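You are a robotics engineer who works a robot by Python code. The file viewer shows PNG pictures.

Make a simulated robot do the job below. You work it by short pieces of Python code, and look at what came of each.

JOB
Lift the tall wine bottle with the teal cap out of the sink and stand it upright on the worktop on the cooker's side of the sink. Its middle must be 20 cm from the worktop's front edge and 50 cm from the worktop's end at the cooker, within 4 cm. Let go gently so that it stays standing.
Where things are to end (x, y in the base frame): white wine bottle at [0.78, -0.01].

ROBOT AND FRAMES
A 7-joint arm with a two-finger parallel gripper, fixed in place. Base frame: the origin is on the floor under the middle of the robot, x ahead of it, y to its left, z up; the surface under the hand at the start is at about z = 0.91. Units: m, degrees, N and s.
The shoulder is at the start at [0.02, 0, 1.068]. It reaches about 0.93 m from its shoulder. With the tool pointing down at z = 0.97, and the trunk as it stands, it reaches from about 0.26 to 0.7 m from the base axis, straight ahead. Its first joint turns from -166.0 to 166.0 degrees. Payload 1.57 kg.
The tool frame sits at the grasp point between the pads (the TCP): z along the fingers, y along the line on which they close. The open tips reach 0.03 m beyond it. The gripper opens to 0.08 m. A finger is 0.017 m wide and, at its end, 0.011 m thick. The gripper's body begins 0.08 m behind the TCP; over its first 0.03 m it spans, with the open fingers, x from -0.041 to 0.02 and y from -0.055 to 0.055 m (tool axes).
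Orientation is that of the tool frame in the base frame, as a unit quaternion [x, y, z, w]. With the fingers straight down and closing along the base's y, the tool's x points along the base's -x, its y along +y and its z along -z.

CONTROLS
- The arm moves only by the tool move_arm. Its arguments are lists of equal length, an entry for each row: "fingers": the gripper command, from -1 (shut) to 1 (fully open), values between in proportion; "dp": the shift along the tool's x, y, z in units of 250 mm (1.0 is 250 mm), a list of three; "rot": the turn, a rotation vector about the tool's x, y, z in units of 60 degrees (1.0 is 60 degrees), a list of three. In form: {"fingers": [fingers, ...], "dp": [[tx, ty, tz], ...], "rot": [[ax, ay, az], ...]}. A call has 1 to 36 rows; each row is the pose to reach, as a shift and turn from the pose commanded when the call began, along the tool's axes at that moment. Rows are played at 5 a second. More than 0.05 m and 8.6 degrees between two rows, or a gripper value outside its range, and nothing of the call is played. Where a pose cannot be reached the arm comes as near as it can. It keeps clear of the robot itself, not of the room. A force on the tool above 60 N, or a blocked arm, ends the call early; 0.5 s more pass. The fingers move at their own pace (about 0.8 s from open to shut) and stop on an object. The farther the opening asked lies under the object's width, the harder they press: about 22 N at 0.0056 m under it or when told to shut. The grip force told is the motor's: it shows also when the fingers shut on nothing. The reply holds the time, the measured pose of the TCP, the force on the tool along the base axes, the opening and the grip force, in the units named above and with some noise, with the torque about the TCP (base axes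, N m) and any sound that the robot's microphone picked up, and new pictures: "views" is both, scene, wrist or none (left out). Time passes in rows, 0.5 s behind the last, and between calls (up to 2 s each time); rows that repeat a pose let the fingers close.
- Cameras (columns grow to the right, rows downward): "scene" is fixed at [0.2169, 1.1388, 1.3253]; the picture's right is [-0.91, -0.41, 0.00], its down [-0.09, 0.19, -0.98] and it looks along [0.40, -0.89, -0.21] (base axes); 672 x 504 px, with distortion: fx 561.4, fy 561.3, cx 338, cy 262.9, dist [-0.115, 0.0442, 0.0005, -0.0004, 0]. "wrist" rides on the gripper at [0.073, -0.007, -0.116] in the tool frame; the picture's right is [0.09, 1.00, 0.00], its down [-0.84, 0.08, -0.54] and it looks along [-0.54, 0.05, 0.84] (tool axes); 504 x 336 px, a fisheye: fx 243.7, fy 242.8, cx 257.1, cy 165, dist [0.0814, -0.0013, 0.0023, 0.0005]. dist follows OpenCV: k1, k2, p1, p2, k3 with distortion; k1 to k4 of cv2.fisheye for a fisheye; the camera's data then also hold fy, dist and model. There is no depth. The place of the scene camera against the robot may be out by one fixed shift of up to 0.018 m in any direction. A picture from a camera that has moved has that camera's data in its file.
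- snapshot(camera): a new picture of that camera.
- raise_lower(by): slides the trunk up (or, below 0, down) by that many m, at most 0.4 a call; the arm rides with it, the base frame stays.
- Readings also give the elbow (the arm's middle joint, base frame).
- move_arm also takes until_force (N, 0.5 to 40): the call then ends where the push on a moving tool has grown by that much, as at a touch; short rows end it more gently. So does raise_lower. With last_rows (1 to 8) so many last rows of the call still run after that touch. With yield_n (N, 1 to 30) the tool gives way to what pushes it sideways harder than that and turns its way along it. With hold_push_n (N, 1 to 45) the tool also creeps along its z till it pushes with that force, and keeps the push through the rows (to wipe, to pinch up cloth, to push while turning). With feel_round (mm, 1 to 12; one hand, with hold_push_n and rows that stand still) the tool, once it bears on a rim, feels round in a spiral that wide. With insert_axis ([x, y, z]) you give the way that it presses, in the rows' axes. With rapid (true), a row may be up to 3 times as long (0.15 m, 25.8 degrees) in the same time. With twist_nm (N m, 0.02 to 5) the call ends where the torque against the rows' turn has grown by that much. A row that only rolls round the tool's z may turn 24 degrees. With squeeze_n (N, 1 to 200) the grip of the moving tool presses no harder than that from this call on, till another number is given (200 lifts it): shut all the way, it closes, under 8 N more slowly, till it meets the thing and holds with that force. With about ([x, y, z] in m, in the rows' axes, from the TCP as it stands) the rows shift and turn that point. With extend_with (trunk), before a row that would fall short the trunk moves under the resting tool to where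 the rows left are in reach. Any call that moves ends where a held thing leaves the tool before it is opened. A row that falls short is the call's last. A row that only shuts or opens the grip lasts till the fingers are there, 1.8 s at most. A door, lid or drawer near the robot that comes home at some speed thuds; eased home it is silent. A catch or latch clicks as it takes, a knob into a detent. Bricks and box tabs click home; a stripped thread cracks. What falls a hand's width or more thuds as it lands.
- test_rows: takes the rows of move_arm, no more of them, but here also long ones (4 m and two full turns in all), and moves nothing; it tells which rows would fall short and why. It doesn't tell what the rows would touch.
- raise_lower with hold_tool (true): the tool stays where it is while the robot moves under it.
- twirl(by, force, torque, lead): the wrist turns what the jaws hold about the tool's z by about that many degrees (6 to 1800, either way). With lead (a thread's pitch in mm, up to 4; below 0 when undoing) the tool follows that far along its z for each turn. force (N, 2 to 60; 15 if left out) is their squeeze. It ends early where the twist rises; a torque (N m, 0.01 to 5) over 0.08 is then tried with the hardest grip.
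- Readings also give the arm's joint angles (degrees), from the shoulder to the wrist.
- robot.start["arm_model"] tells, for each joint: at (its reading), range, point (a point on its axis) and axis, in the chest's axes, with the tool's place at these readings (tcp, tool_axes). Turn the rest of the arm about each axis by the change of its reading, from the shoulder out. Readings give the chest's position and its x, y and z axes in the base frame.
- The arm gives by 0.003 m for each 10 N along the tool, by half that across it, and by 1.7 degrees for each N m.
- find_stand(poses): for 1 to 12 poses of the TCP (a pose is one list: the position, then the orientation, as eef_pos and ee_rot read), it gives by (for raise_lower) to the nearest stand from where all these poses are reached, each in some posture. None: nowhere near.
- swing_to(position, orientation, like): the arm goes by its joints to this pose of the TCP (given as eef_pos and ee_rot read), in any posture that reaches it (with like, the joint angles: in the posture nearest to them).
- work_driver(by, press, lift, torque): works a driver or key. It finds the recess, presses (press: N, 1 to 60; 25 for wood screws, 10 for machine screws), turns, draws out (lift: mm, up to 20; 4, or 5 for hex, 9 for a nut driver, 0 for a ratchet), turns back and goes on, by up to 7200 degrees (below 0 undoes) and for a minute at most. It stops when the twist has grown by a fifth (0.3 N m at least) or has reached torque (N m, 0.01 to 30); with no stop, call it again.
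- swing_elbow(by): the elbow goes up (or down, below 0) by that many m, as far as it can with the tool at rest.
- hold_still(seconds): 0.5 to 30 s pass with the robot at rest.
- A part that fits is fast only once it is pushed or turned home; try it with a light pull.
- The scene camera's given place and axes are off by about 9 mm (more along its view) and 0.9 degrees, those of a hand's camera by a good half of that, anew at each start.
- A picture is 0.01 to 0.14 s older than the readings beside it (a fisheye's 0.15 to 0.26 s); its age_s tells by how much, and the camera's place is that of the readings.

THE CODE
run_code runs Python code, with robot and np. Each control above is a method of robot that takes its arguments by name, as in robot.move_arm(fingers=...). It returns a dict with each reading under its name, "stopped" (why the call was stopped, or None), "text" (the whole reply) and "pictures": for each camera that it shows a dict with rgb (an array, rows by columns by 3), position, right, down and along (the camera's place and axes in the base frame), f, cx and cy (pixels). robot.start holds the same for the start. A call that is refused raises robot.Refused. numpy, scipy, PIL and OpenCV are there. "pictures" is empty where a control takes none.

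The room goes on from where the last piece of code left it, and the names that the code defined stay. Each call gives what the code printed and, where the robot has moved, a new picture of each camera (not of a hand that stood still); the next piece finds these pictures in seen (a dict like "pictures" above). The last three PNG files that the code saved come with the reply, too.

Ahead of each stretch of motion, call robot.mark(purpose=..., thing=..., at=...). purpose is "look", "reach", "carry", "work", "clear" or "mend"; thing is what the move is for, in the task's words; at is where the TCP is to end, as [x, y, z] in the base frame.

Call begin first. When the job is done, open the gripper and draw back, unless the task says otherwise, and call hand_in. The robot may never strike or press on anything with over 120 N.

Request:
begin()

```text
The code runs in /workdir/runs/start0.
t: 0.0
eef_pos: [0.309, -0.3319, 1.2798]
ee_rot: [0.001, 1.0, 0.001, 0.0]
contact_force: [-0.4, -0.7, -0.2]
moment: [-0.01, -0.03, 0.03]
grip_width: 0.08
grasp_force: 0.0
joint angles: [44.1, 12.5, -6.2, 67.7, 1.4, 99.8, -49.9]
elbow: [0.095, -0.0797, 1.4092]
trunk travel left (down, up): [-0.248, 0.232]
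chest position: [-0.0004, 0.0003, 1.0679]
chest axes: [[1.0, -0.0002, 0.0], [0.0002, 1.0, 0.0], [0.0, 0.0, 1.0]]
at 0 s; pictures: scene, wrist
```

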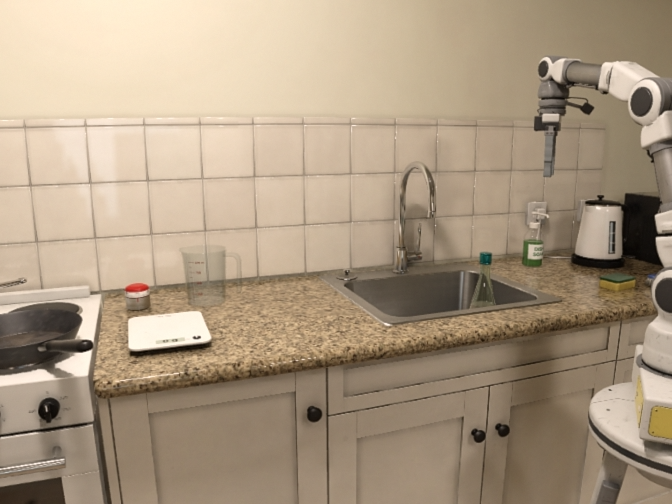

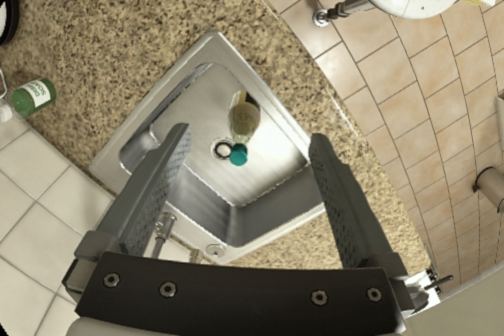

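```python
import cv2
from PIL import Image
s=robot.start
for k,v in s.items():
    if k not in('pictures',): print(k,v)
for c,p in s['pictures'].items():
    print(c,{k:v for k,v in p.items() if k!='rgb'})
sc=s['pictures']['scene']; wr=s['pictures']['wrist']
Image.fromarray(sc['rgb']).resize((2016,1512),Image.BICUBIC).save('a.png')
Image.fromarray(wr['rgb']).resize((1512,1008),Image.BICUBIC).save('b.png')
```

```text
stopped None
text t: 0.0
eef_pos: [0.309, -0.3319, 1.2798]
ee_rot: [0.001, 1.0, 0.001, 0.0]
contact_force: [-0.4, -0.7, -0.2]
moment: [-0.01, -0.03, 0.03]
grip_width: 0.08
grasp_force: 0.0
joint angles: [44.1, 12.5, -6.2, 67.7, 1.4, 99.8, -49.9]
elbow: [0.095, -0.0797, 1.4092]
trunk travel left (down, up): [-0.248, 0.232]
chest position: [-0.0004, 0.0003, 1.0679]
chest axes: [[1.0, -0.0002, 0.0], [0.0002, 1.0, 0.0], [0.0, 0.0, 1.0]]
t 0.0
eef_pos [0.309, -0.3319, 1.2798]
ee_rot [0.001, 1.0, 0.001, 0.0]
contact_force [-0.4, -0.7, -0.2]
moment [-0.01, -0.03, 0.03]
grip_width 0.08
grasp_force 0.0
joint angles [44.1, 12.5, -6.2, 67.7, 1.4, 99.8, -49.9]
elbow [0.095, -0.0797, 1.4092]
trunk travel left (down, up) [-0.248, 0.232]
chest position [-0.0004, 0.0003, 1.0679]
chest axes [[1.0, -0.0002, 0.0], [0.0002, 1.0, 0.0], [0.0, 0.0, 1.0]]
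arm_model {'at': [44.09, 12.5, -6.22, 67.73, 1.37, 99.85, -49.92], 'range': [[-164.0, 164.0], [-84.0, 118.0], [-147.0, 147.0], [2.0, 147.0], [-164.0, 164.0], [-115.0, 115.0], [-172.0, 172.0]], 'point': [[0.02, 0.0, -0.14], [0.02, 0.0, 0.0], [0.0368, -0.0163, 0.1054], [0.0972, -0.08, 0.3441], [0.1631, -0.157, 0.3964], [0.3097, -0.3314, 0.4359], [0.3097, -0.3313, 0.3659]], 'axis': [[0.0, 0.0, -1.0], [0.6958, 0.7182, 0.0], [0.1554, -0.1506, 0.9763], [0.7677, 0.6403, -0.0235], [0.6342, -0.7541, 0.171], [0.7653, 0.6436, 0.0], [0.0, 0.0001, -1.0]], 'slides': [False, False, False, False, False, False, False], 'tcp': [0.3097, -0.3313, 0.2109], 'tool_axes': [[-1.0, 0.0002, 0.0], [0.0002, 1.0, 0.0001], [0.0, 0.0001, -1.0]]}
scene {'position': array([0.2169, 1.1388, 1.3253]), 'right': array([-0.9122, -0.4098,  0.    ]), 'down': array([-0.0869,  0.1934, -0.9773]), 'along': array([ 0.4004, -0.8915, -0.212 ]), 'f': 561.4, 'cx': 338.0, 'cy': 262.9, 'fy': 561.3, 'dist': array([-0.115 ,  0.0442,  0.0005, -0.0004,  0.    ]), 'model': 'radial', 'age_s': 0.023}
wrist {'position': array([ 0.2352, -0.3381,  1.3941]), 'right': array([-9.280e-02,  9.957e-01, -3.000e-04]), 'down': array([0.8374, 0.0782, 0.5411]), 'along': array([ 0.5387,  0.0499, -0.841 ]), 'f': 243.7, 'cx': 257.1, 'cy': 165.0, 'fy': 242.8, 'dist': array([ 0.0814, -0.0013,  0.0023,  0.0005]), 'model': 'fisheye', 'age_s': 0.195}
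at 0 s; pictures: b.png
```

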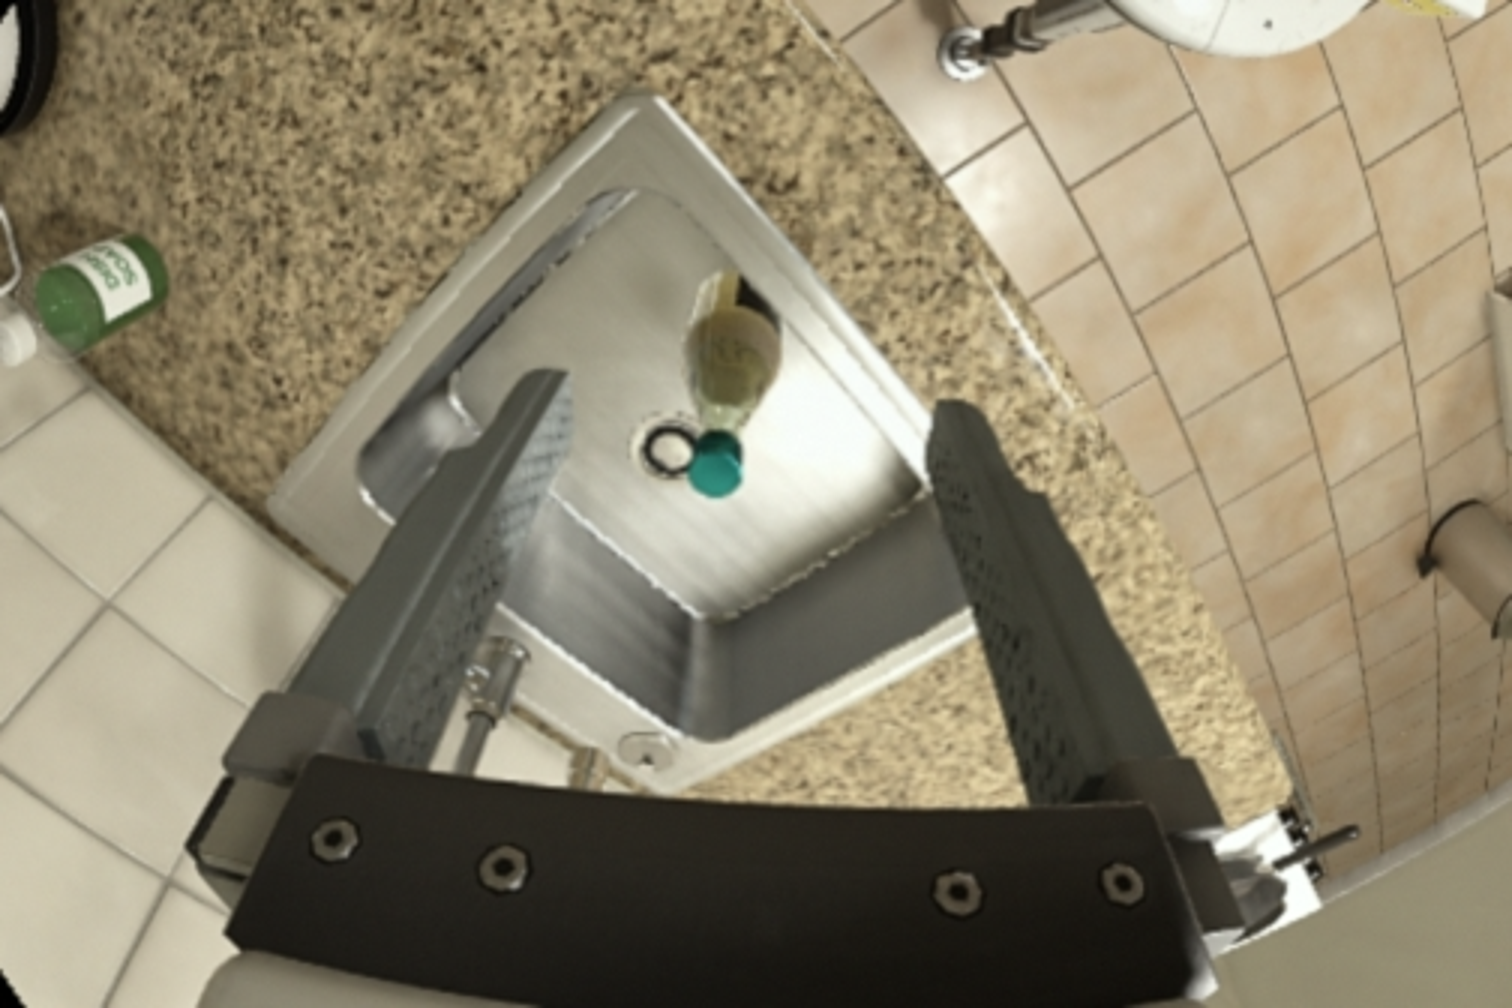

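View /workdir/runs/start0/a.png

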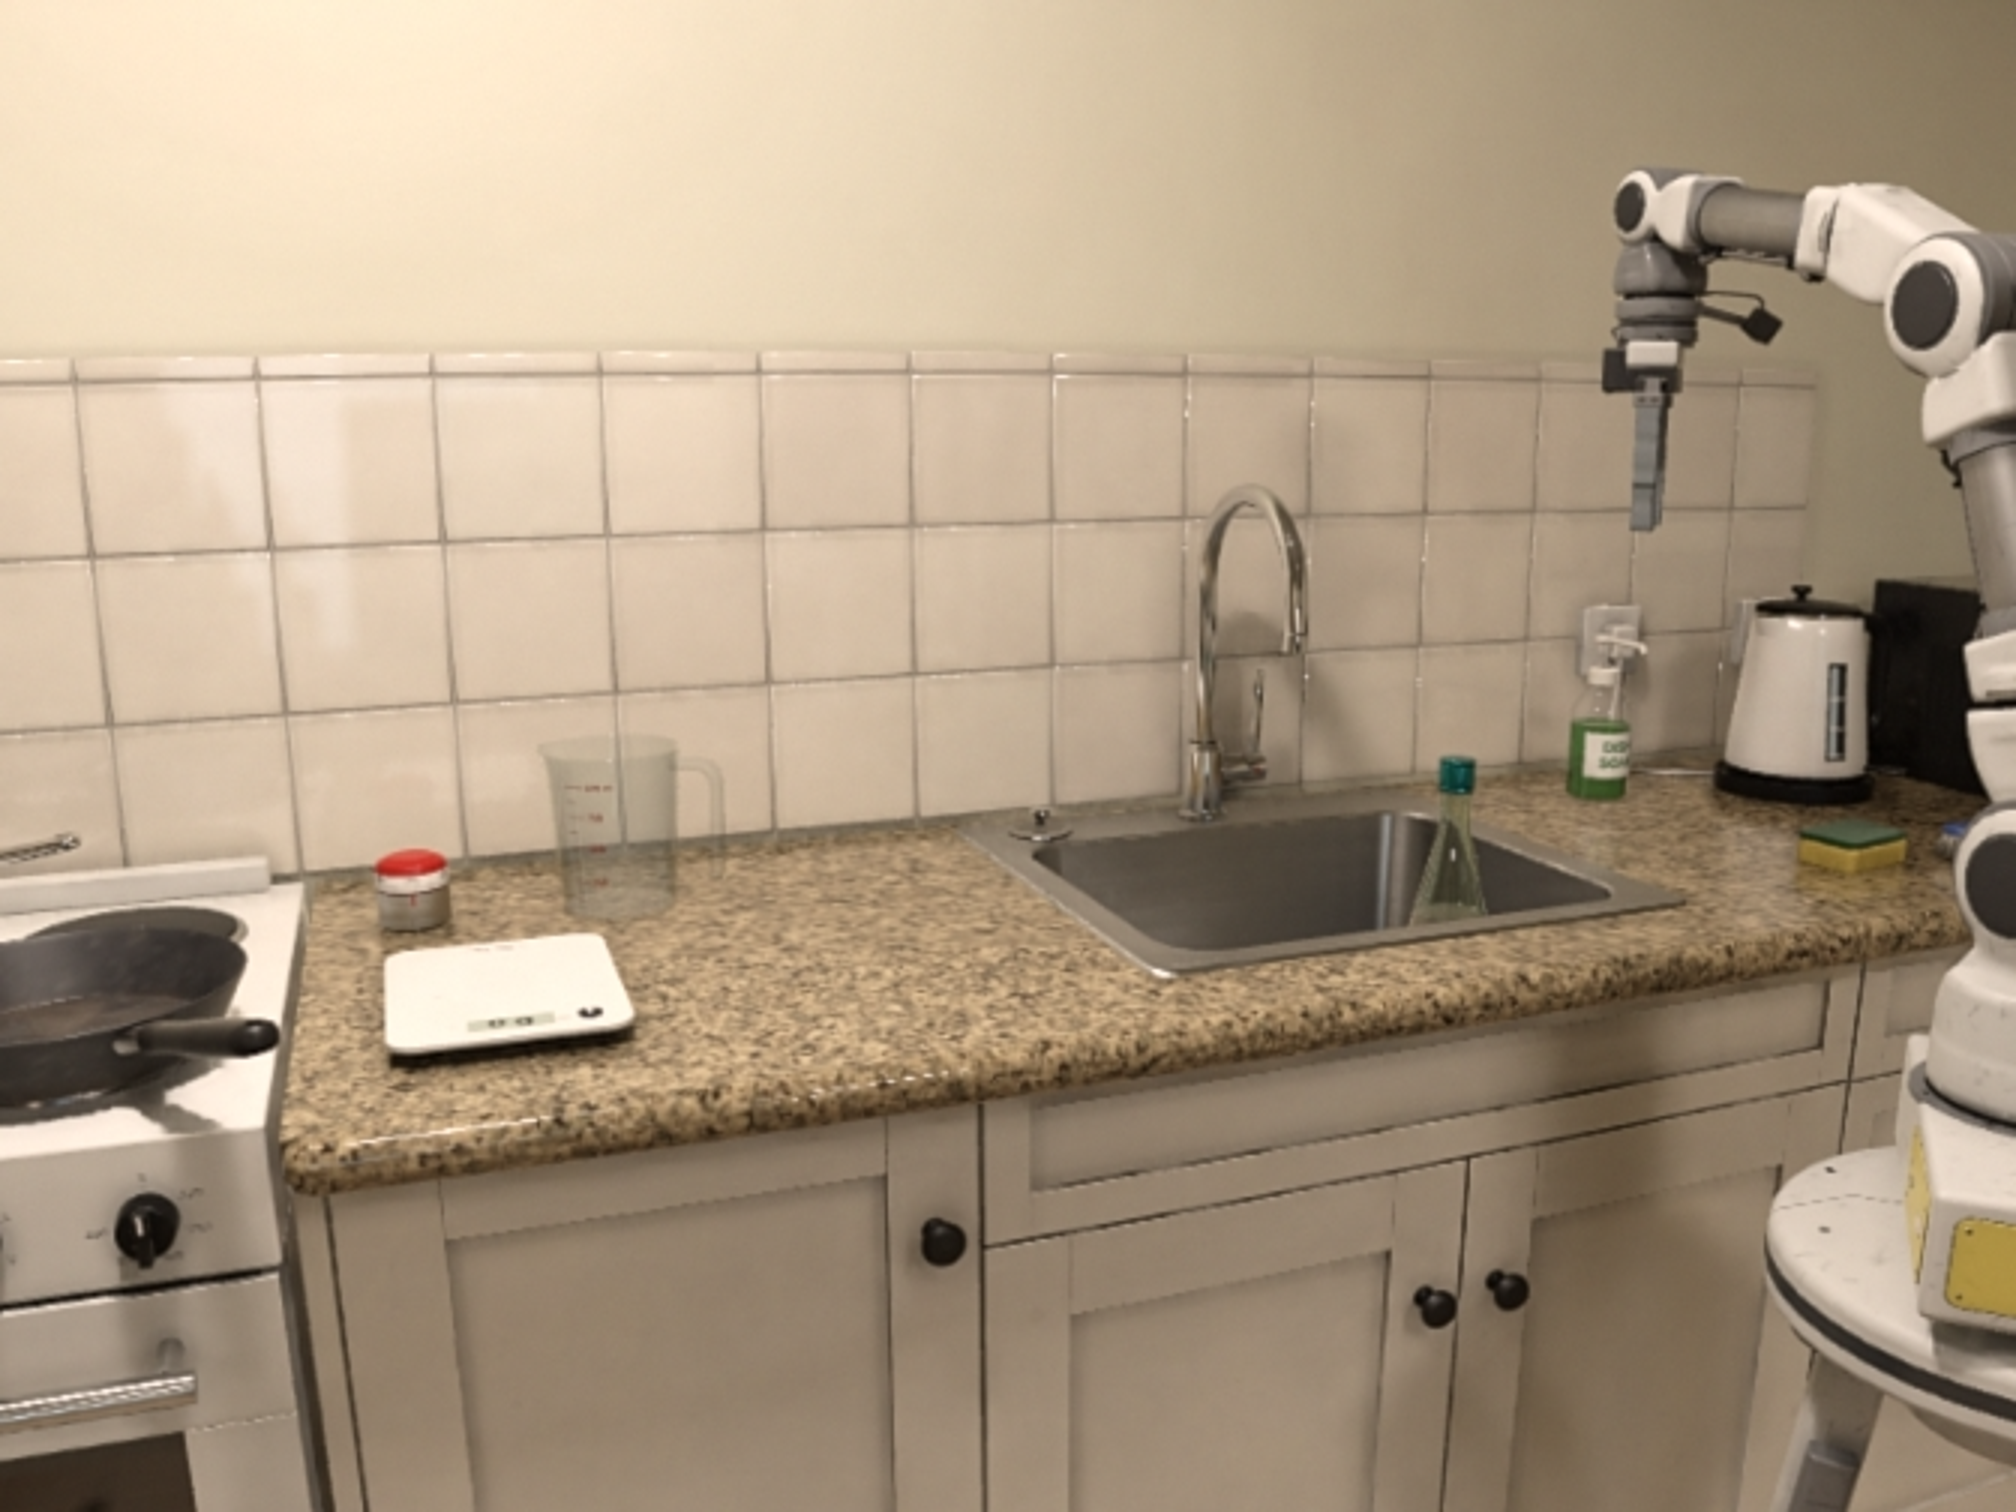

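```python
from scipy.spatial.transform import Rotation as R, Slerp
def Kof(p): return np.array([[p['f'],0,p['cx']],[0,p['fy'],p['cy']],[0,0,1.]])
def Rof(p): return np.array([p['right'],p['down'],p['along']]).T
def ray(p,u,v):
    pt=np.array([[[u,v]]],float)
    if p['model']=='fisheye': n=cv2.fisheye.undistortPoints(pt,Kof(p),np.array(p['dist'],float))
    else: n=cv2.undistortPoints(pt,Kof(p),np.array(p['dist'],float))
    d=Rof(p)@np.array([n[0,0,0],n[0,0,1],1]); return np.array(p['position']),d/np.linalg.norm(d)
def proj(p,X):
    X=np.atleast_2d(np.array(X,float)); c=(X-p['position'])@Rof(p)
    if p['model']=='fisheye': o,_=cv2.fisheye.projectPoints(c[None],np.zeros(3),np.zeros(3),Kof(p),np.array(p['dist'],float))
    else: o,_=cv2.projectPoints(c,np.zeros(3),np.zeros(3),Kof(p),np.array(p['dist'],float))
    return o.reshape(-1,2)
def onz(p,u,v,z):
    o,d=ray(p,u,v); return o+d*(z-o[2])/d[2]
def tri(*rs):
    A=np.zeros((3,3));b=np.zeros(3)
    for o,d in rs:
        M=np.eye(3)-np.outer(d,d);A+=M;b+=M@o
    X=np.linalg.solve(A,b); return X,[np.linalg.norm(np.cross(X-o,d)) for o,d in rs]
def crop(p,x0,y0,x1,y1,k,name,pts=None):
    im=np.array(Image.fromarray(p['rgb'][y0:y1,x0:x1]).resize(((x1-x0)*k,(y1-y0)*k),Image.BICUBIC))
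    if pts is not None:
        for u,v in pts: cv2.circle(im,(int((u-x0+.5)*k),int((v-y0+.5)*k)),2,(255,0,0),-1)
    Image.fromarray(im).save(name)
t=lambda u,v:((u+.5)/3-.5,(v+.5)/3-.5)
np.set_printoptions(precision=4,suppress=True)
print('cap',tri(ray(sc,*t(1457,759)),ray(wr,*t(714,471))))
print('sink FR',tri(ray(sc,*t(1690,901)),ray(wr,*t(645,90))))
print('sink BL',tri(ray(sc,*t(955,825)),ray(wr,*t(668,797))))
print('plug',tri(ray(sc,*t(1040,832)),ray(wr,*t(648,750))))
for n,uv in dict(sFL=(1160,979),sFR=(1690,901),sBL=(955,825),wFL=(287,1150),wBL=(308,882),e1=(900,1080),e2=(400,1138),e3=(1900,915),tap=(1202,815),jug=(620,905),scaleFR=(635,1035),scaleBR=(600,945)).items():
    print(n,onz(sc,*t(*uv),0.91))
for uv in [(785,0),(945,180),(1050,345),(1170,555),(1290,780),(645,90),(268,505),(668,797)]:
    print(uv,onz(wr,*t(*uv),0.91))
print(proj(sc,[[.78,-.01,.91],[.309,-.3319+.045,1.2498],[.309,-.3319-.045,1.2498]])*3+1)
crop(sc,455,235,520,320,12,'a.png')
crop(wr,210,75,280,180,10,'b.png')
```

```text
cap (array([ 0.4534, -0.3515,  1.036 ]), [np.float64(0.0023314309067465617), np.float64(0.002331430906746667)])
sink FR (array([ 0.2516, -0.4153,  0.9127]), [np.float64(0.0021405265489322684), np.float64(0.002140526548932263)])
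sink BL (array([ 0.9693, -0.3901,  0.9142]), [np.float64(0.004679744813212767), np.float64(0.004679744813213043)])
plug (array([ 0.8828, -0.4114,  0.9119]), [np.float64(0.00330864102731179), np.float64(0.0033086410273117485)])
sFL [ 0.619  -0.0281  0.91  ]
sFR [ 0.2497 -0.4251  0.91  ]
sBL [ 0.9869 -0.4204  0.91  ]
wFL [0.9822 0.4886 0.91  ]
wBL [1.4416 0.0399 0.91  ]
e1 [0.705  0.2343 0.91  ]
e2 [0.9339 0.4451 0.91  ]
e3 [ 0.0707 -0.452   0.91  ]
tap [ 0.7622 -0.5725  0.91  ]
jug [ 1.1234 -0.023   0.91  ]
scaleFR [0.9121 0.2393 0.91  ]
scaleBR [1.0656 0.0802 0.91  ]
(785, 0) [ 0.1928 -0.3346  0.91  ]
(945, 180) [ 0.292  -0.2208  0.91  ]
(1050, 345) [ 0.3965 -0.121   0.91  ]
(1170, 555) [0.5752 0.0544 0.91  ]
(1290, 780) [0.9371 0.4313 0.91  ]
(645, 90) [ 0.2539 -0.4157  0.91  ]
(268, 505) [ 0.5974 -0.7629  0.91  ]
(668, 797) [ 0.9672 -0.3904  0.91  ]
[[ 961.0642  959.1562]
 [1639.4786  527.7498]
 [1646.9016  522.3707]]
at 0 s; pictures: a.png, b.png
```

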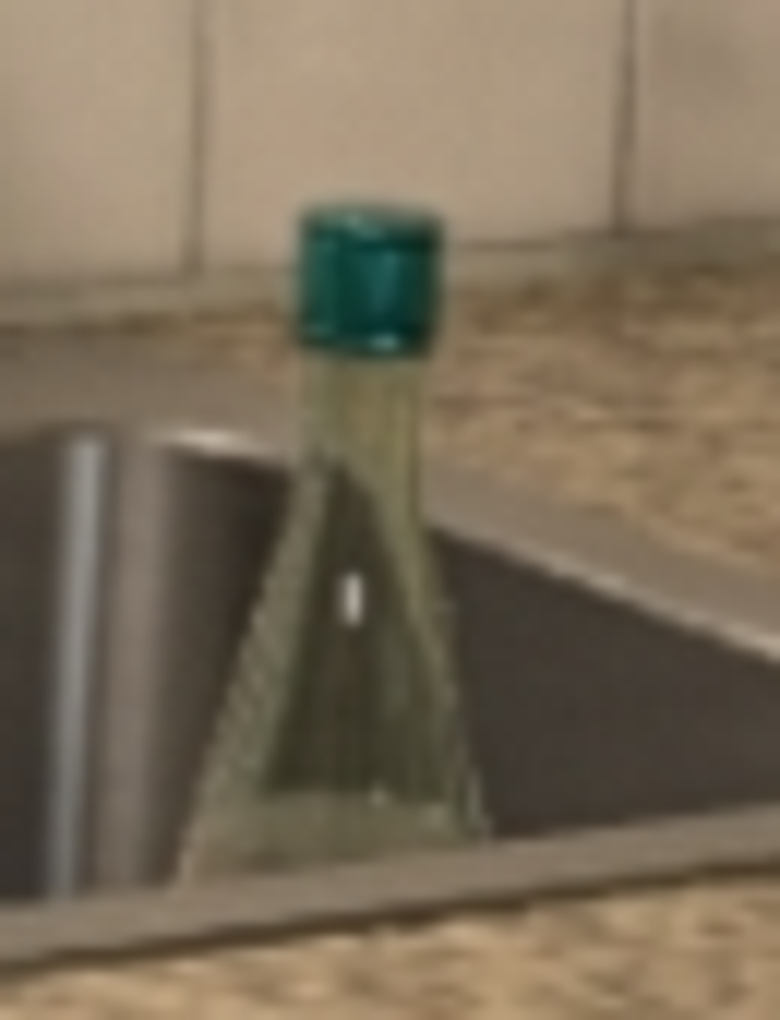

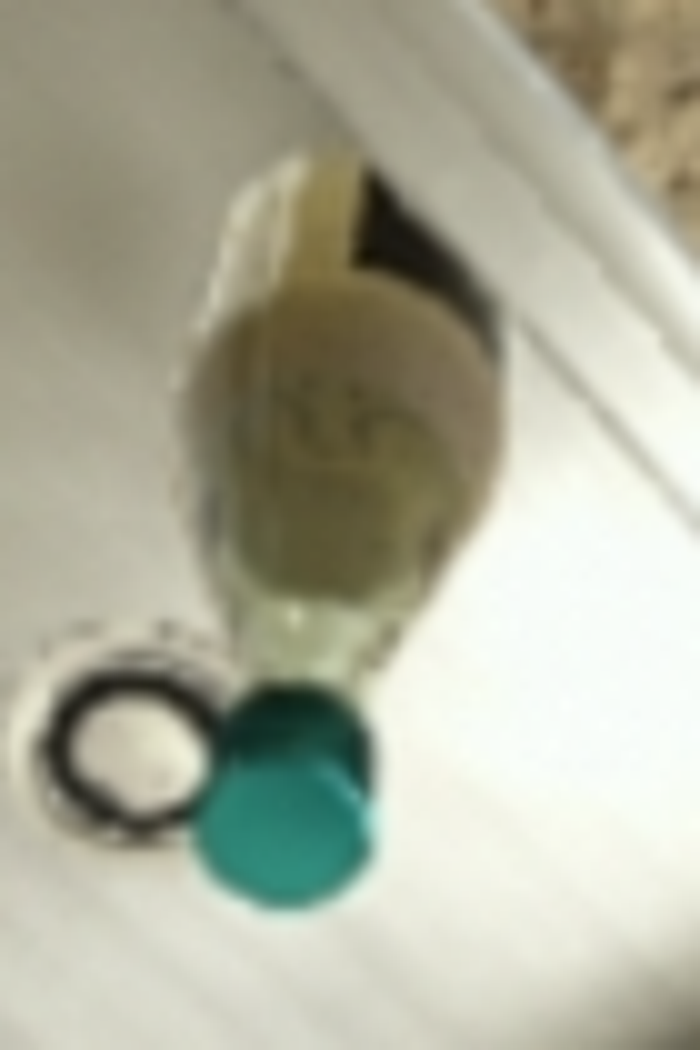

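```python
ts=lambda u,v:(455+u/12-.5,235+v/12-.5)
tw=lambda u,v:(210+u/10-.5,75+v/10-.5)
cap,e=tri(ray(sc,*ts(372,218)),ray(wr,*tw(284,832)));print(cap,e)
def onaxis(p,u,v,c):
    o,d=ray(p,u,v); s=((c[:2]-o[:2])@d[:2])/(d[:2]@d[:2]); X=o+s*d
    return round(X[2],4), round(float(d[0]*(c[1]-o[1])-d[1]*(c[0]-o[0]))/np.linalg.norm(d[:2]),4)
for uv in [(298,280),(442,280),(295,342),(435,348),(305,420),(422,420),(298,490),(424,510),(180,870),(492,830)]:
    print(uv,onaxis(sc,*ts(*uv),cap))
c1=onz(wr,*t(712,740),.912);print('corner',c1,onaxis(wr,*t(705,617),c1))
c2=onz(wr,*t(358,475),.912);print('corner',c2,onaxis(wr,*t(455,390),c2))
c3=onz(wr,*t(630,188),.912);print(c3)
cc=(c1+c3)/2;print('drain',cc,onaxis(wr,*t(672,450),cc))
o,d=ray(sc,*t(1295,650)); s_=(0.7622-0.5725-o[0]-o[1])/(d[0]+d[1]);print('spout',o+s_*d)
def ori(az,tilt):
    return R.from_euler('z',az,degrees=True)*R.from_euler('y',-tilt,degrees=True)*R.from_quat([0,1,0,0])
def rows(p0,R0,P,Rs,f):
    dp=[(R0.inv().apply(np.array(p)-p0)/.25).tolist() for p in P]
    rot=[((R0.inv()*r).as_rotvec(degrees=True)/60).tolist() for r in Rs]
    return dict(fingers=[float(f)]*len(P) if np.isscalar(f) else [float(x) for x in f],dp=dp,rot=rot)
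p0=np.array(s['eef_pos']);R0=R.from_quat(s['ee_rot'])
for tilt in (45,55,60):
    Rg=ori(-36,tilt);Rp=ori(-8,tilt);g=np.array([cap[0],cap[1],.99]);pre=g-Rg.apply([0,0,.10])
    P=[pre,g,g+[0,0,.25],[.78,-.01,1.24],[.78,-.01,1.18]];Rs=[Rg,Rg,Rg,Rp,Rp]
    print(tilt,pre,robot.test_rows(**rows(p0,R0,P,Rs,1))['text'])
```

```text
[ 0.4538 -0.351   1.0367] [np.float64(0.0012701480199139067), np.float64(0.0012701480199141329)]
(298, 280) (np.float64(1.0225), np.float64(-0.0165))
(442, 280) (np.float64(1.0242), np.float64(0.0149))
(295, 342) (np.float64(1.0083), np.float64(-0.0164))
(435, 348) (np.float64(1.0087), np.float64(0.0143))
(305, 420) (np.float64(0.9906), np.float64(-0.0133))
(422, 420) (np.float64(0.9921), np.float64(0.0123))
(298, 490) (np.float64(0.9744), np.float64(-0.014))
(424, 510) (np.float64(0.9716), np.float64(0.0139))
(180, 870) (np.float64(0.8842), np.float64(-0.0355))
(492, 830) (np.float64(0.8987), np.float64(0.0333))
corner [ 0.8512 -0.3438  0.912 ] (np.float64(0.723), np.float64(0.0207))
corner [ 0.5554 -0.6569  0.912 ] (np.float64(0.7173), np.float64(-0.0166))
[ 0.3167 -0.4228  0.912 ]
drain [ 0.584  -0.3833  0.912 ] (np.float64(0.7876), np.float64(0.0192))
spout [ 0.63   -0.4403  1.1141]
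45 [ 0.3966 -0.3095  1.0607] every row is in reach
55 [ 0.3876 -0.3029  1.0474] every row is in reach
60 [ 0.3838 -0.3001  1.04  ] every row is in reach
at 0 s; pictures: scene, wrist
```

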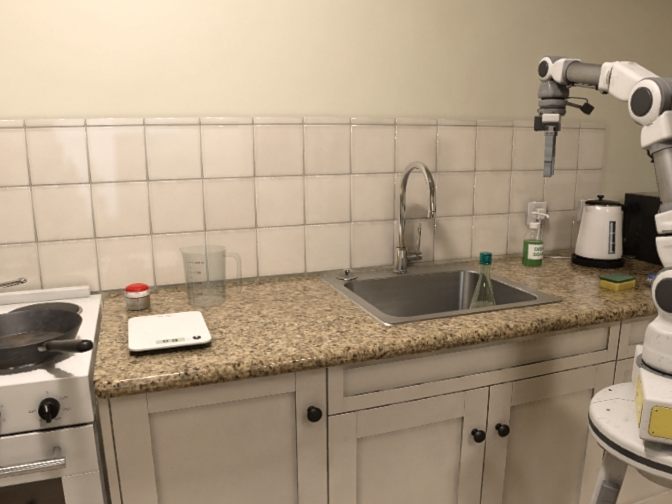

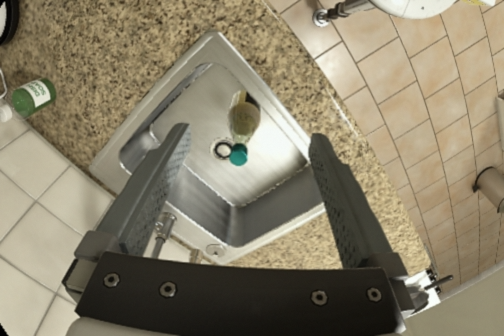

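```python
def ease(n): 
    x=np.arange(1,n+1)/n; return x*x*(3-2*x)
cmd_p=p0.copy();cmd_R=R0
def play(P,Rs,f,**kw):
    global cmd_p,cmd_R
    r=robot.move_arm(**rows(cmd_p,cmd_R,P,Rs,f),**kw)
    if r['stopped'] is None: cmd_p=np.array(P[-1],float);cmd_R=Rs[-1]
    else: cmd_p=np.array(r['eef_pos']);cmd_R=R.from_quat(r['ee_rot'])
    print(r['text']);return r
def line(p1,R1,n):
    e=ease(n);sl=Slerp([0,1],R.concatenate([cmd_R,R1]))
    return [cmd_p+(np.array(p1)-cmd_p)*x for x in e],[sl(min(x,1)) for x in e]
Rg=ori(-39,55);g=np.array([cap[0],cap[1],.992]);pre=g-Rg.apply([0,0,.085])
P,Rs=line(pre,Rg,14)
tt=robot.test_rows(**rows(cmd_p,cmd_R,P,Rs,1))['text'];print(tt)
if 'every row' in tt:
    robot.mark(purpose='reach',thing='wine bottle with the teal cap',at=g.tolist())
    r=play(P,Rs,1)
```

```text
every row is in reach
t: 5.0
eef_pos: [0.3993, -0.306, 1.0405]
ee_rot: [0.294, 0.836, -0.154, 0.438]
contact_force: [-1.1, -0.7, -0.3]
moment: [0.02, 0.04, -0.01]
grip_width: 0.08
grasp_force: 0.0
joint angles: [110.6, 28.7, 83.0, 137.1, 48.5, -32.4, -63.0]
elbow: [-0.0096, -0.18, 1.3823]
joints allow a turn about the tool's z of: [300.0, -160.0]
trunk travel left (down, up): [-0.248, 0.232]
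chest position: [-0.0005, 0.0003, 1.0676]
chest axes: [[1.0, 0.0, 0.0001], [0.0, 1.0, -0.0001], [-0.0001, 0.0001, 1.0]]
at 5 s; pictures: scene, wrist
```

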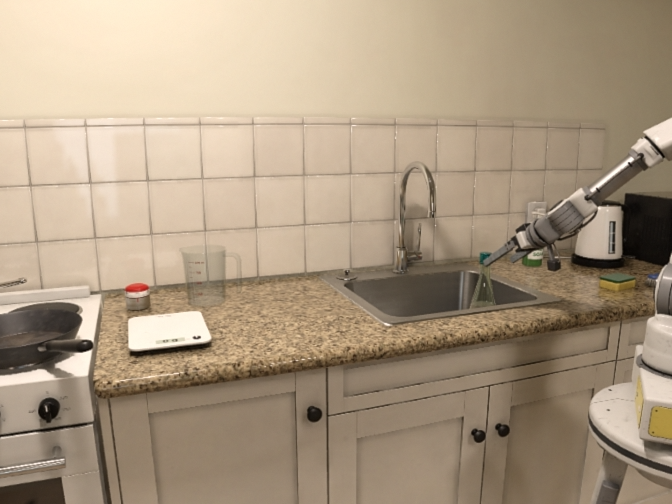

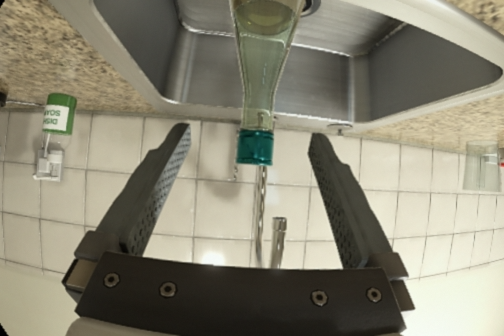

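```python
w2=seen['wrist'];s2=seen['scene']
def ring(c,z,r,n=24):
    a=np.linspace(0,2*np.pi,n,endpoint=False);return np.c_[c[0]+r*np.cos(a),c[1]+r*np.sin(a),np.full(n,z)]
pts=proj(w2,np.r_[ring(cap,1.0367,.0155),ring(cap,1.008,.0155),ring(cap,.974,.013)])
pm=np.array(r['eef_pos']);Rm=R.from_quat(r['ee_rot'])
tips=proj(w2,[pm+Rm.apply([x,y,.03]) for x in(-.0085,.0085) for y in(-.04,.04)])
crop(w2,160,70,345,190,7,'a.png',np.r_[pts,tips])
crop(w2,225,90,290,180,11,'b.png')
print(w2['position'])
```

```text
[ 0.2895 -0.227   1.0457]
at 5 s; pictures: a.png, b.png
```

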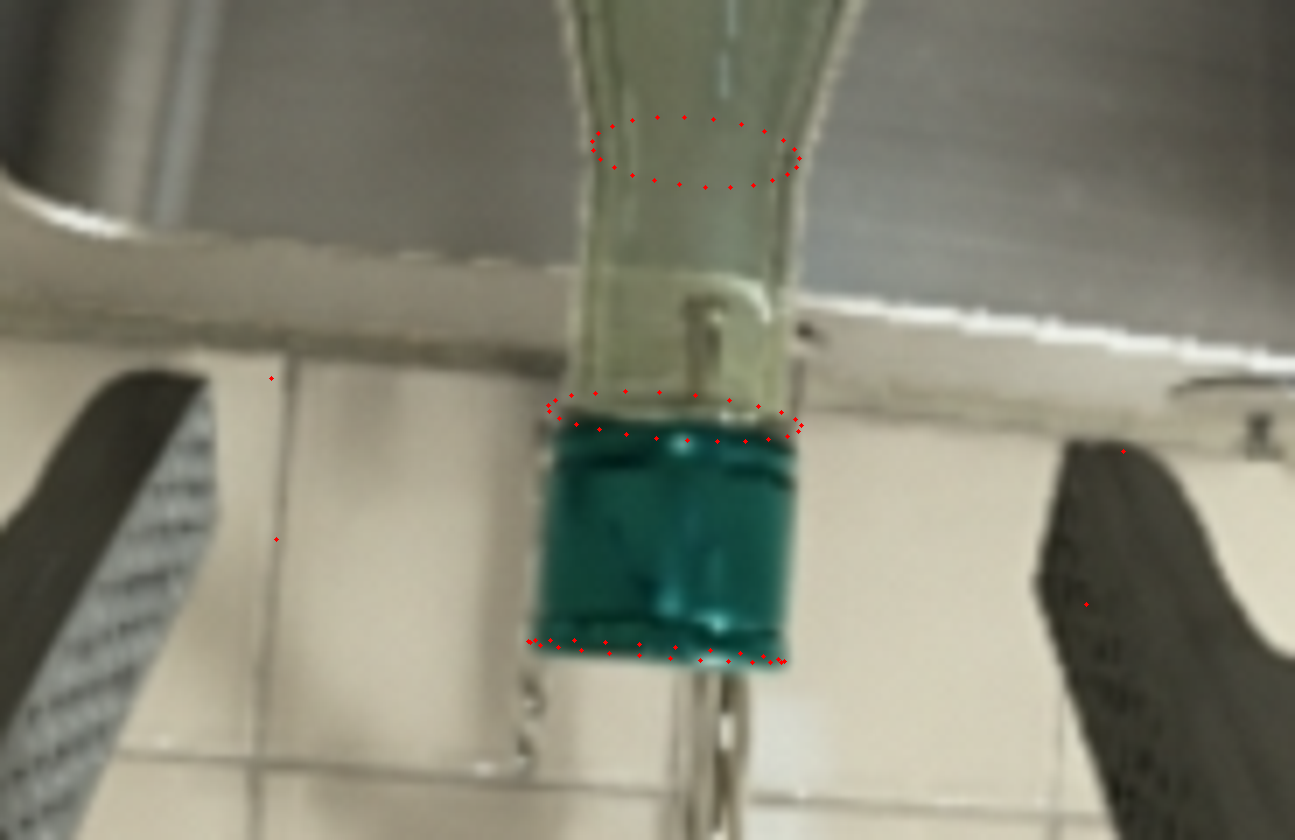

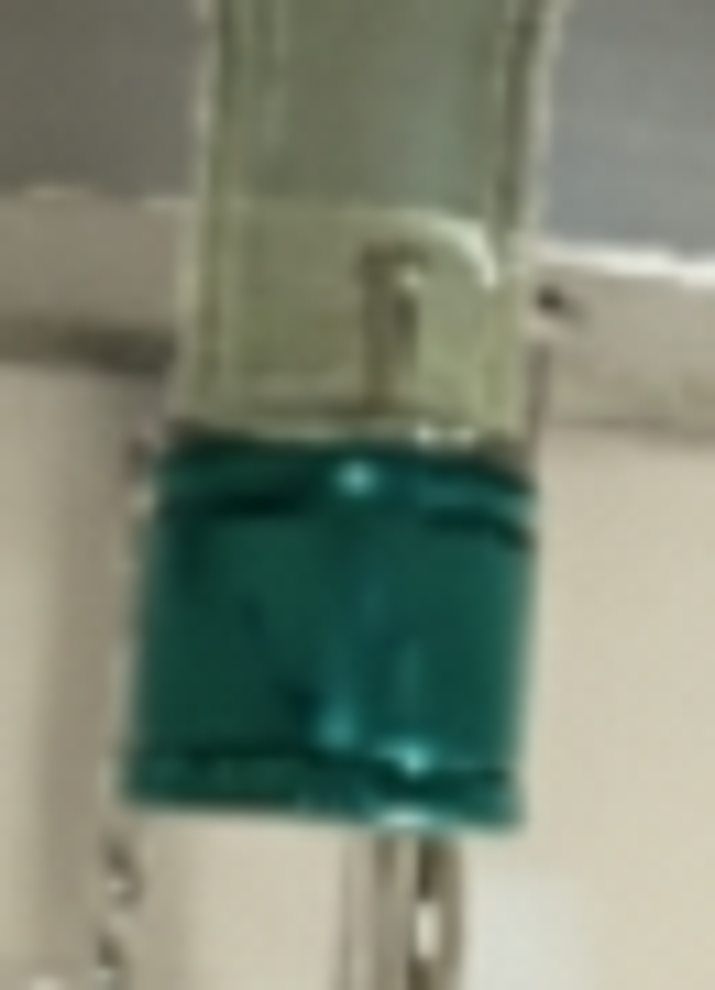

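```python
g=np.array([.4565,-.346,.993])
P,Rs=line(g,Rg,6)
f=[1,1,.9,.7,.5,.3]
P+= [g]*2;Rs+=[Rg]*2;f+=[-1,-1]
robot.mark(purpose='reach',thing='wine bottle with the teal cap',at=g.tolist())
r=play(P,Rs,f,views='both')
crop(r['pictures']['scene'],445,215,575,320,8,'a.png')
crop(r['pictures']['wrist'],150,20,360,280,4,'b.png')
```

```text
t: 7.4
eef_pos: [0.4561, -0.3451, 0.9897]
ee_rot: [0.294, 0.837, -0.156, 0.435]
contact_force: [0.7, 1.4, -0.5]
mean force: [0.43, 0.27, -0.12]
moment: [-0.01, 0.06, -0.01]
grip_width: 0.0285
grasp_force: 21.9
joint angles: [92.5, 42.1, 67.3, 126.8, 43.4, -39.1, -66.6]
elbow: [0.0388, -0.2502, 1.3242]
joints allow a turn about the tool's z of: [300.0, -300.0]
trunk travel left (down, up): [-0.248, 0.232]
chest position: [-0.0004, 0.0003, 1.0682]
chest axes: [[1.0, 0.0, -0.0001], [0.0, 1.0, -0.0001], [0.0001, 0.0001, 1.0]]
at 7 s; pictures: scene, wrist, a.png, b.png
```

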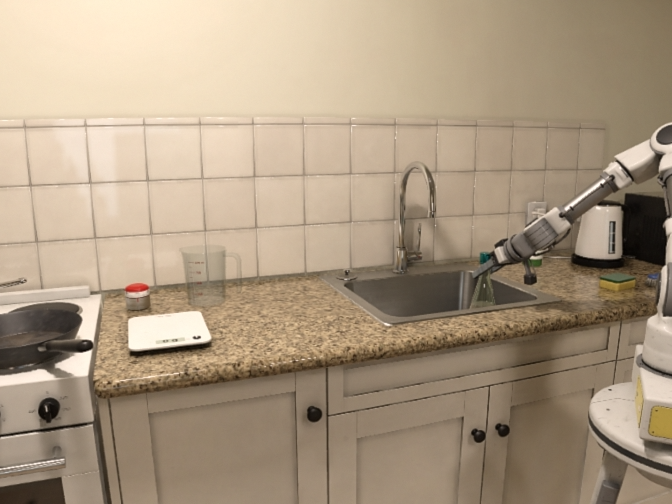

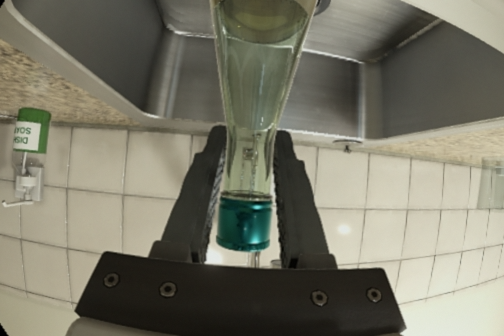

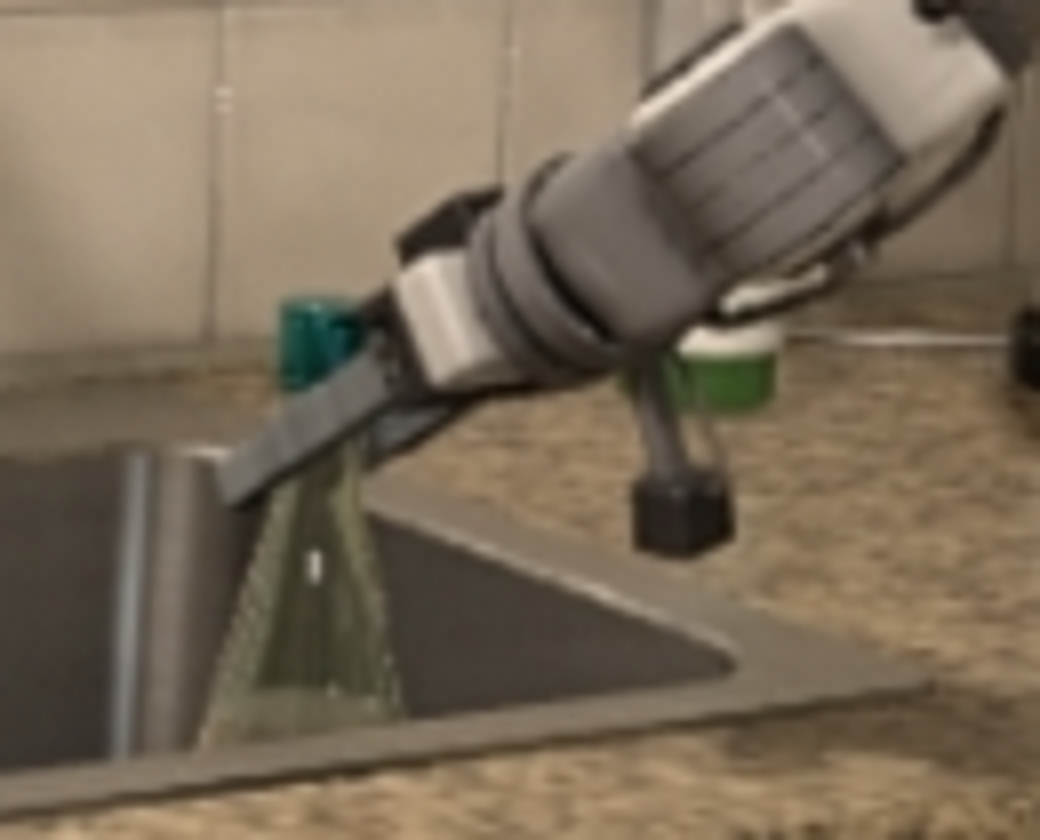

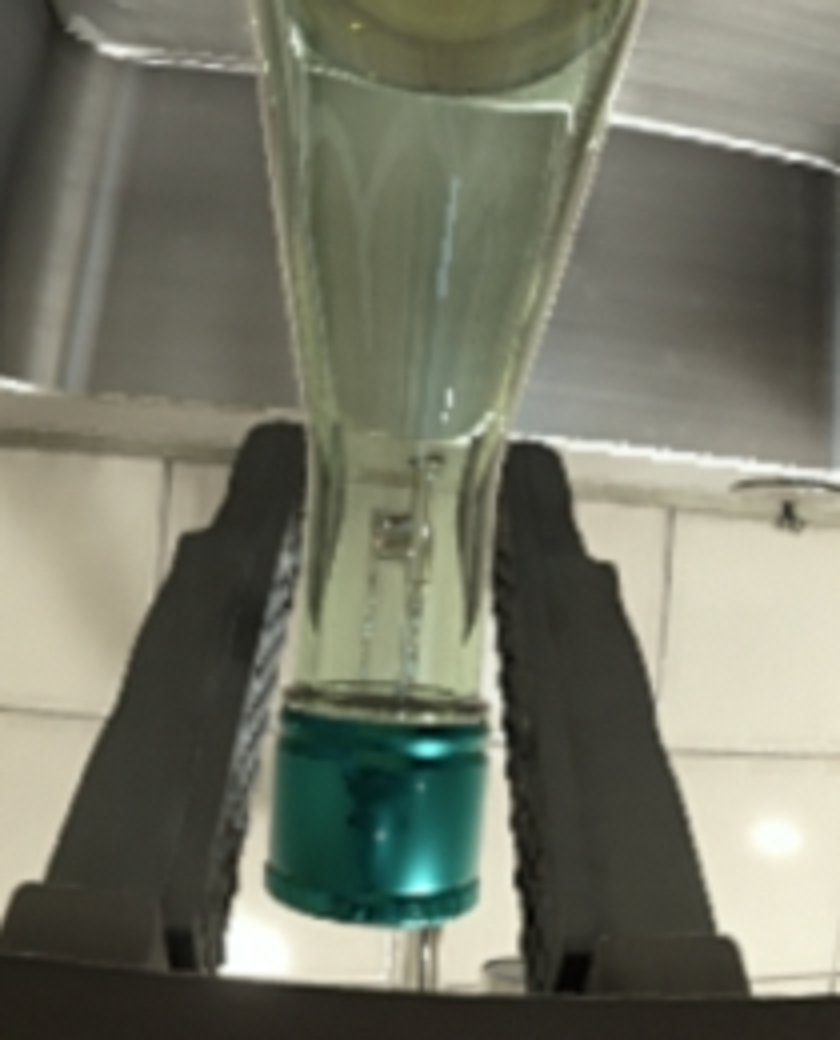

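```python
w3=seen['wrist']
top=g+[0,0,.255]
P,Rs=line(top,Rg,16)
tt=robot.test_rows(**rows(cmd_p,cmd_R,P,Rs,-1))['text'];print(tt)
if 'every row' in tt:
    robot.mark(purpose='carry',thing='wine bottle with the teal cap',at=top.tolist())
    r=play(P,Rs,-1,views='both')
    crop(r['pictures']['scene'],430,130,570,320,6,'a.png')
    crop(r['pictures']['wrist'],150,20,360,280,4,'b.png')
```

```text
every row is in reach
t: 11.1
eef_pos: [0.4561, -0.3456, 1.2461]
ee_rot: [0.294, 0.837, -0.155, 0.435]
contact_force: [0.2, -0.3, -12.6]
moment: [0.02, 0.03, 0.01]
grip_width: 0.0285
grasp_force: 22.0
joint angles: [119.7, 20.5, 98.9, 104.6, 122.8, -32.0, -134.6]
elbow: [-0.0125, -0.1226, 1.4099]
joints allow a turn about the tool's z of: [330.0, -50.0]
trunk travel left (down, up): [-0.248, 0.232]
chest position: [0.0001, -0.0001, 1.068]
chest axes: [[1.0, 0.0, -0.0006], [0.0, 1.0, 0.0005], [0.0006, -0.0005, 1.0]]
at 11 s; pictures: scene, wrist, a.png, b.png
```

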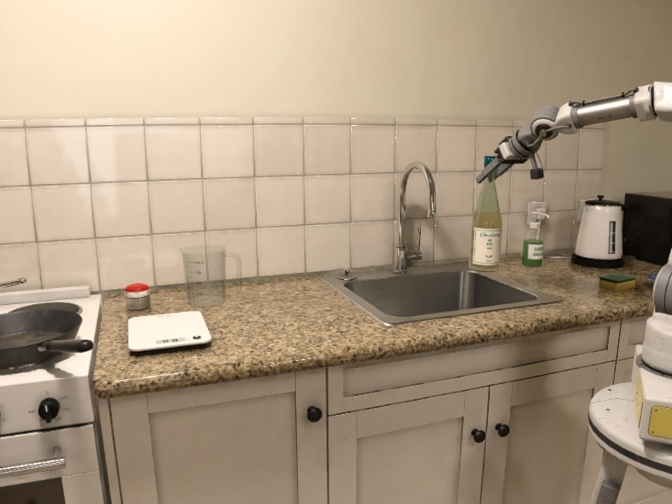

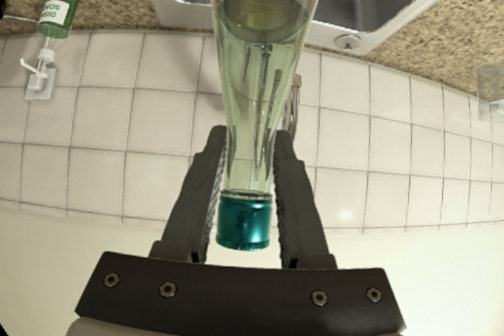

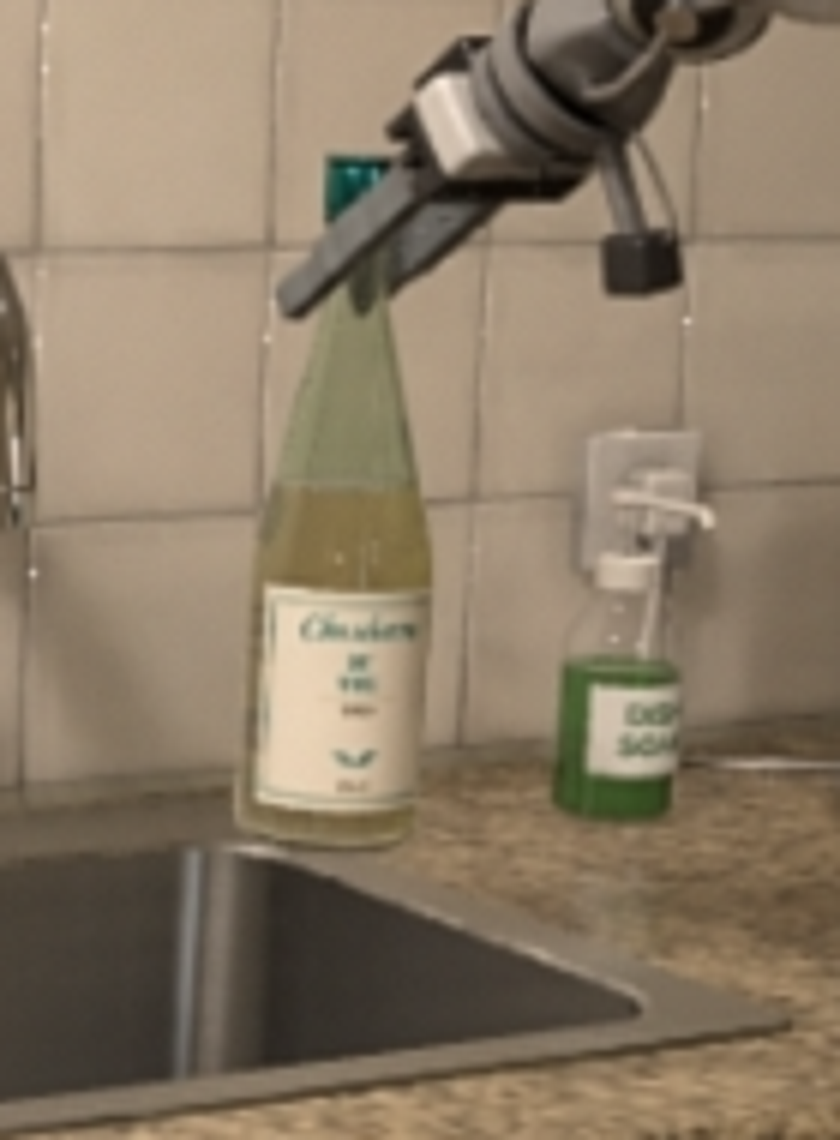

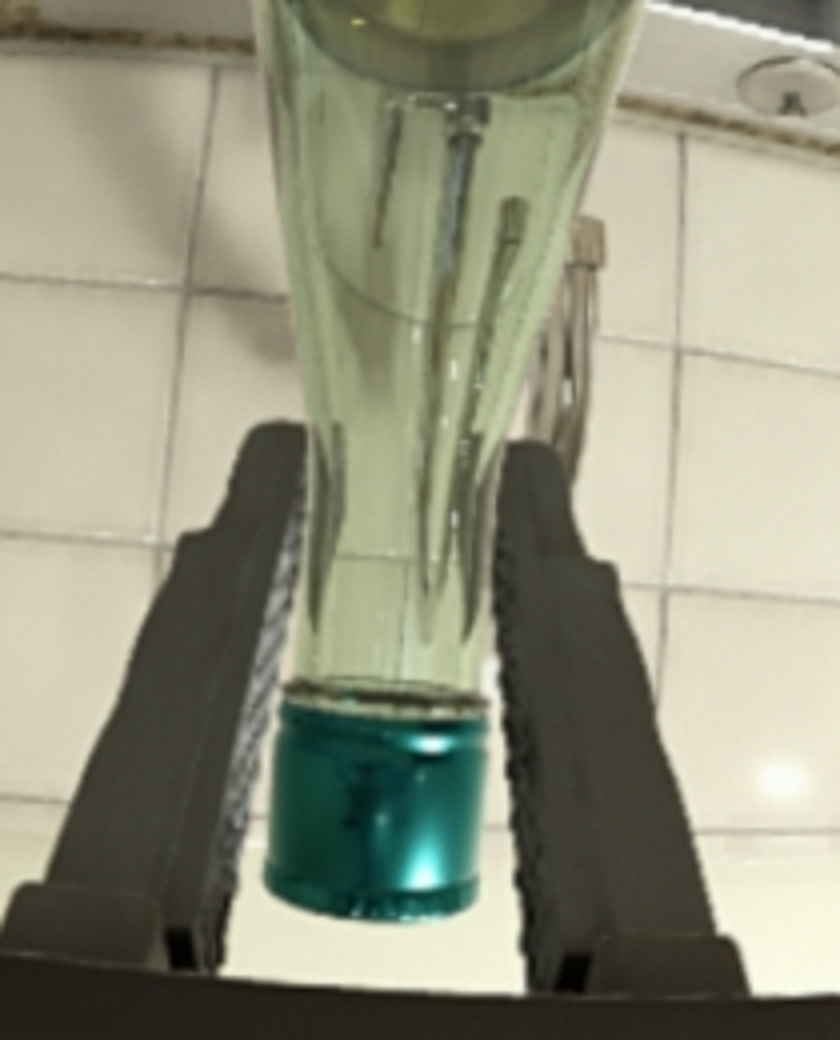

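```python
s4=r['pictures']['scene'];tq=lambda u,v:(430+u/6-.5,130+v/6-.5)
for uv in [(326,157),(398,157),(235,828),(414,828),(255,560),(434,560)]:
    print(uv,onaxis(s4,*tq(*uv),cap))
o,d=ray(s4,*tq(325,848));h=d[:2]/np.linalg.norm(d[:2])
print('near base',onaxis(s4,*tq(325,848),np.r_[cap[:2]-.036*h,0]))
Rp=ori(-5,55)
n=22;x=np.arange(1,n+1)/n
def sm(x): x=np.clip(x,0,1);return x*x*(3-2*x)
goal=np.array([.78,-.01,1.19])
sl=Slerp([0,1],R.concatenate([cmd_R,Rp]))
exy=sm(x/.92);ez=sm((x-.55)/.45)
P=[np.r_[cmd_p[:2]+(goal[:2]-cmd_p[:2])*a,cmd_p[2]+(goal[2]-cmd_p[2])*b] for a,b in zip(exy,ez)];Rs=[sl(a) for a in exy]
print(robot.test_rows(**rows(cmd_p,cmd_R,P+[goal-[0,0,.03]],Rs+[Rp],-1))['text'])
```

```text
(326, 157) (np.float64(1.2924), np.float64(-0.0176))
(398, 157) (np.float64(1.2929), np.float64(0.0128))
(235, 828) (np.float64(0.9946), np.float64(-0.0434))
(414, 828) (np.float64(0.9991), np.float64(0.0351))
(255, 560) (np.float64(1.1161), np.float64(-0.0403))
(434, 560) (np.float64(1.1193), np.float64(0.0369))
near base (np.float64(0.9956), np.float64(-0.0032))
every row is in reach
at 11 s; pictures: scene, wrist
```

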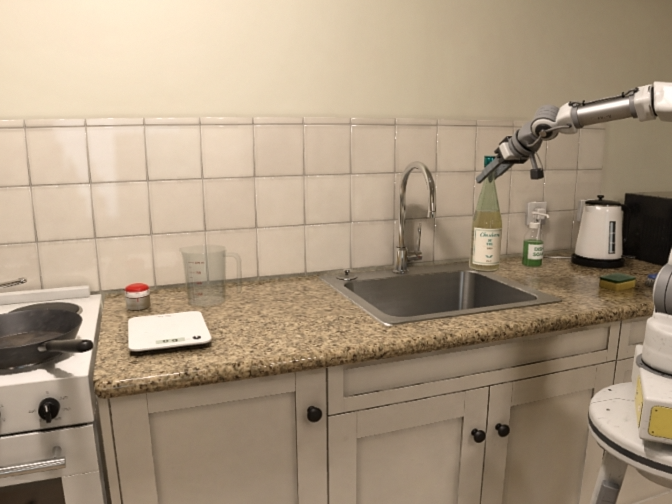

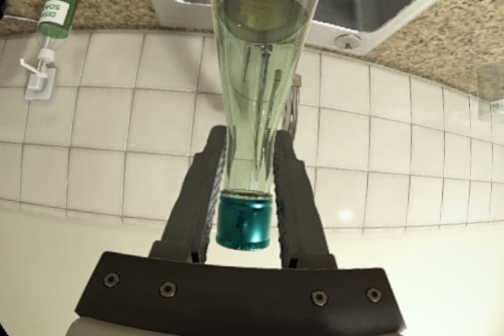

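```python
goal=np.array([.78,-.01,1.178])
P=[np.r_[cmd_p[:2]+(goal[:2]-cmd_p[:2])*a,cmd_p[2]+(goal[2]-cmd_p[2])*b] for a,b in zip(exy,ez)]
robot.mark(purpose='carry',thing='wine bottle with the teal cap',at=[.78,-.01,1.16])
r=play(P,Rs,-1,views='both')
s5=r['pictures']['scene'];pm=np.array(r['eef_pos'])
crop(s5,270,160,380,340,6,'a.png',proj(s5,np.r_[ring(pm,pm[2]+.0465,.0155),ring(pm,pm[2]-.25,.0385)]))
crop(r['pictures']['wrist'],150,20,360,280,4,'b.png')
```

```text
t: 16.7
eef_pos: [0.7806, -0.0082, 1.1759]
ee_rot: [0.038, 0.887, -0.022, 0.46]
contact_force: [-0.5, 0.4, -11.8]
moment: [-0.05, 0.03, -0.04]
grip_width: 0.0285
grasp_force: 22.0
joint angles: [30.3, 48.6, 63.7, 66.3, 100.9, -43.2, -133.2]
elbow: [0.2768, -0.116, 1.2942]
joints allow a turn about the tool's z of: [330.0, -40.0]
trunk travel left (down, up): [-0.248, 0.232]
chest position: [0.0015, 0.0004, 1.067]
chest axes: [[1.0, 0.0, -0.001], [0.0, 1.0, 0.0], [0.001, 0.0, 1.0]]
at 17 s; pictures: scene, wrist, a.png, b.png
```

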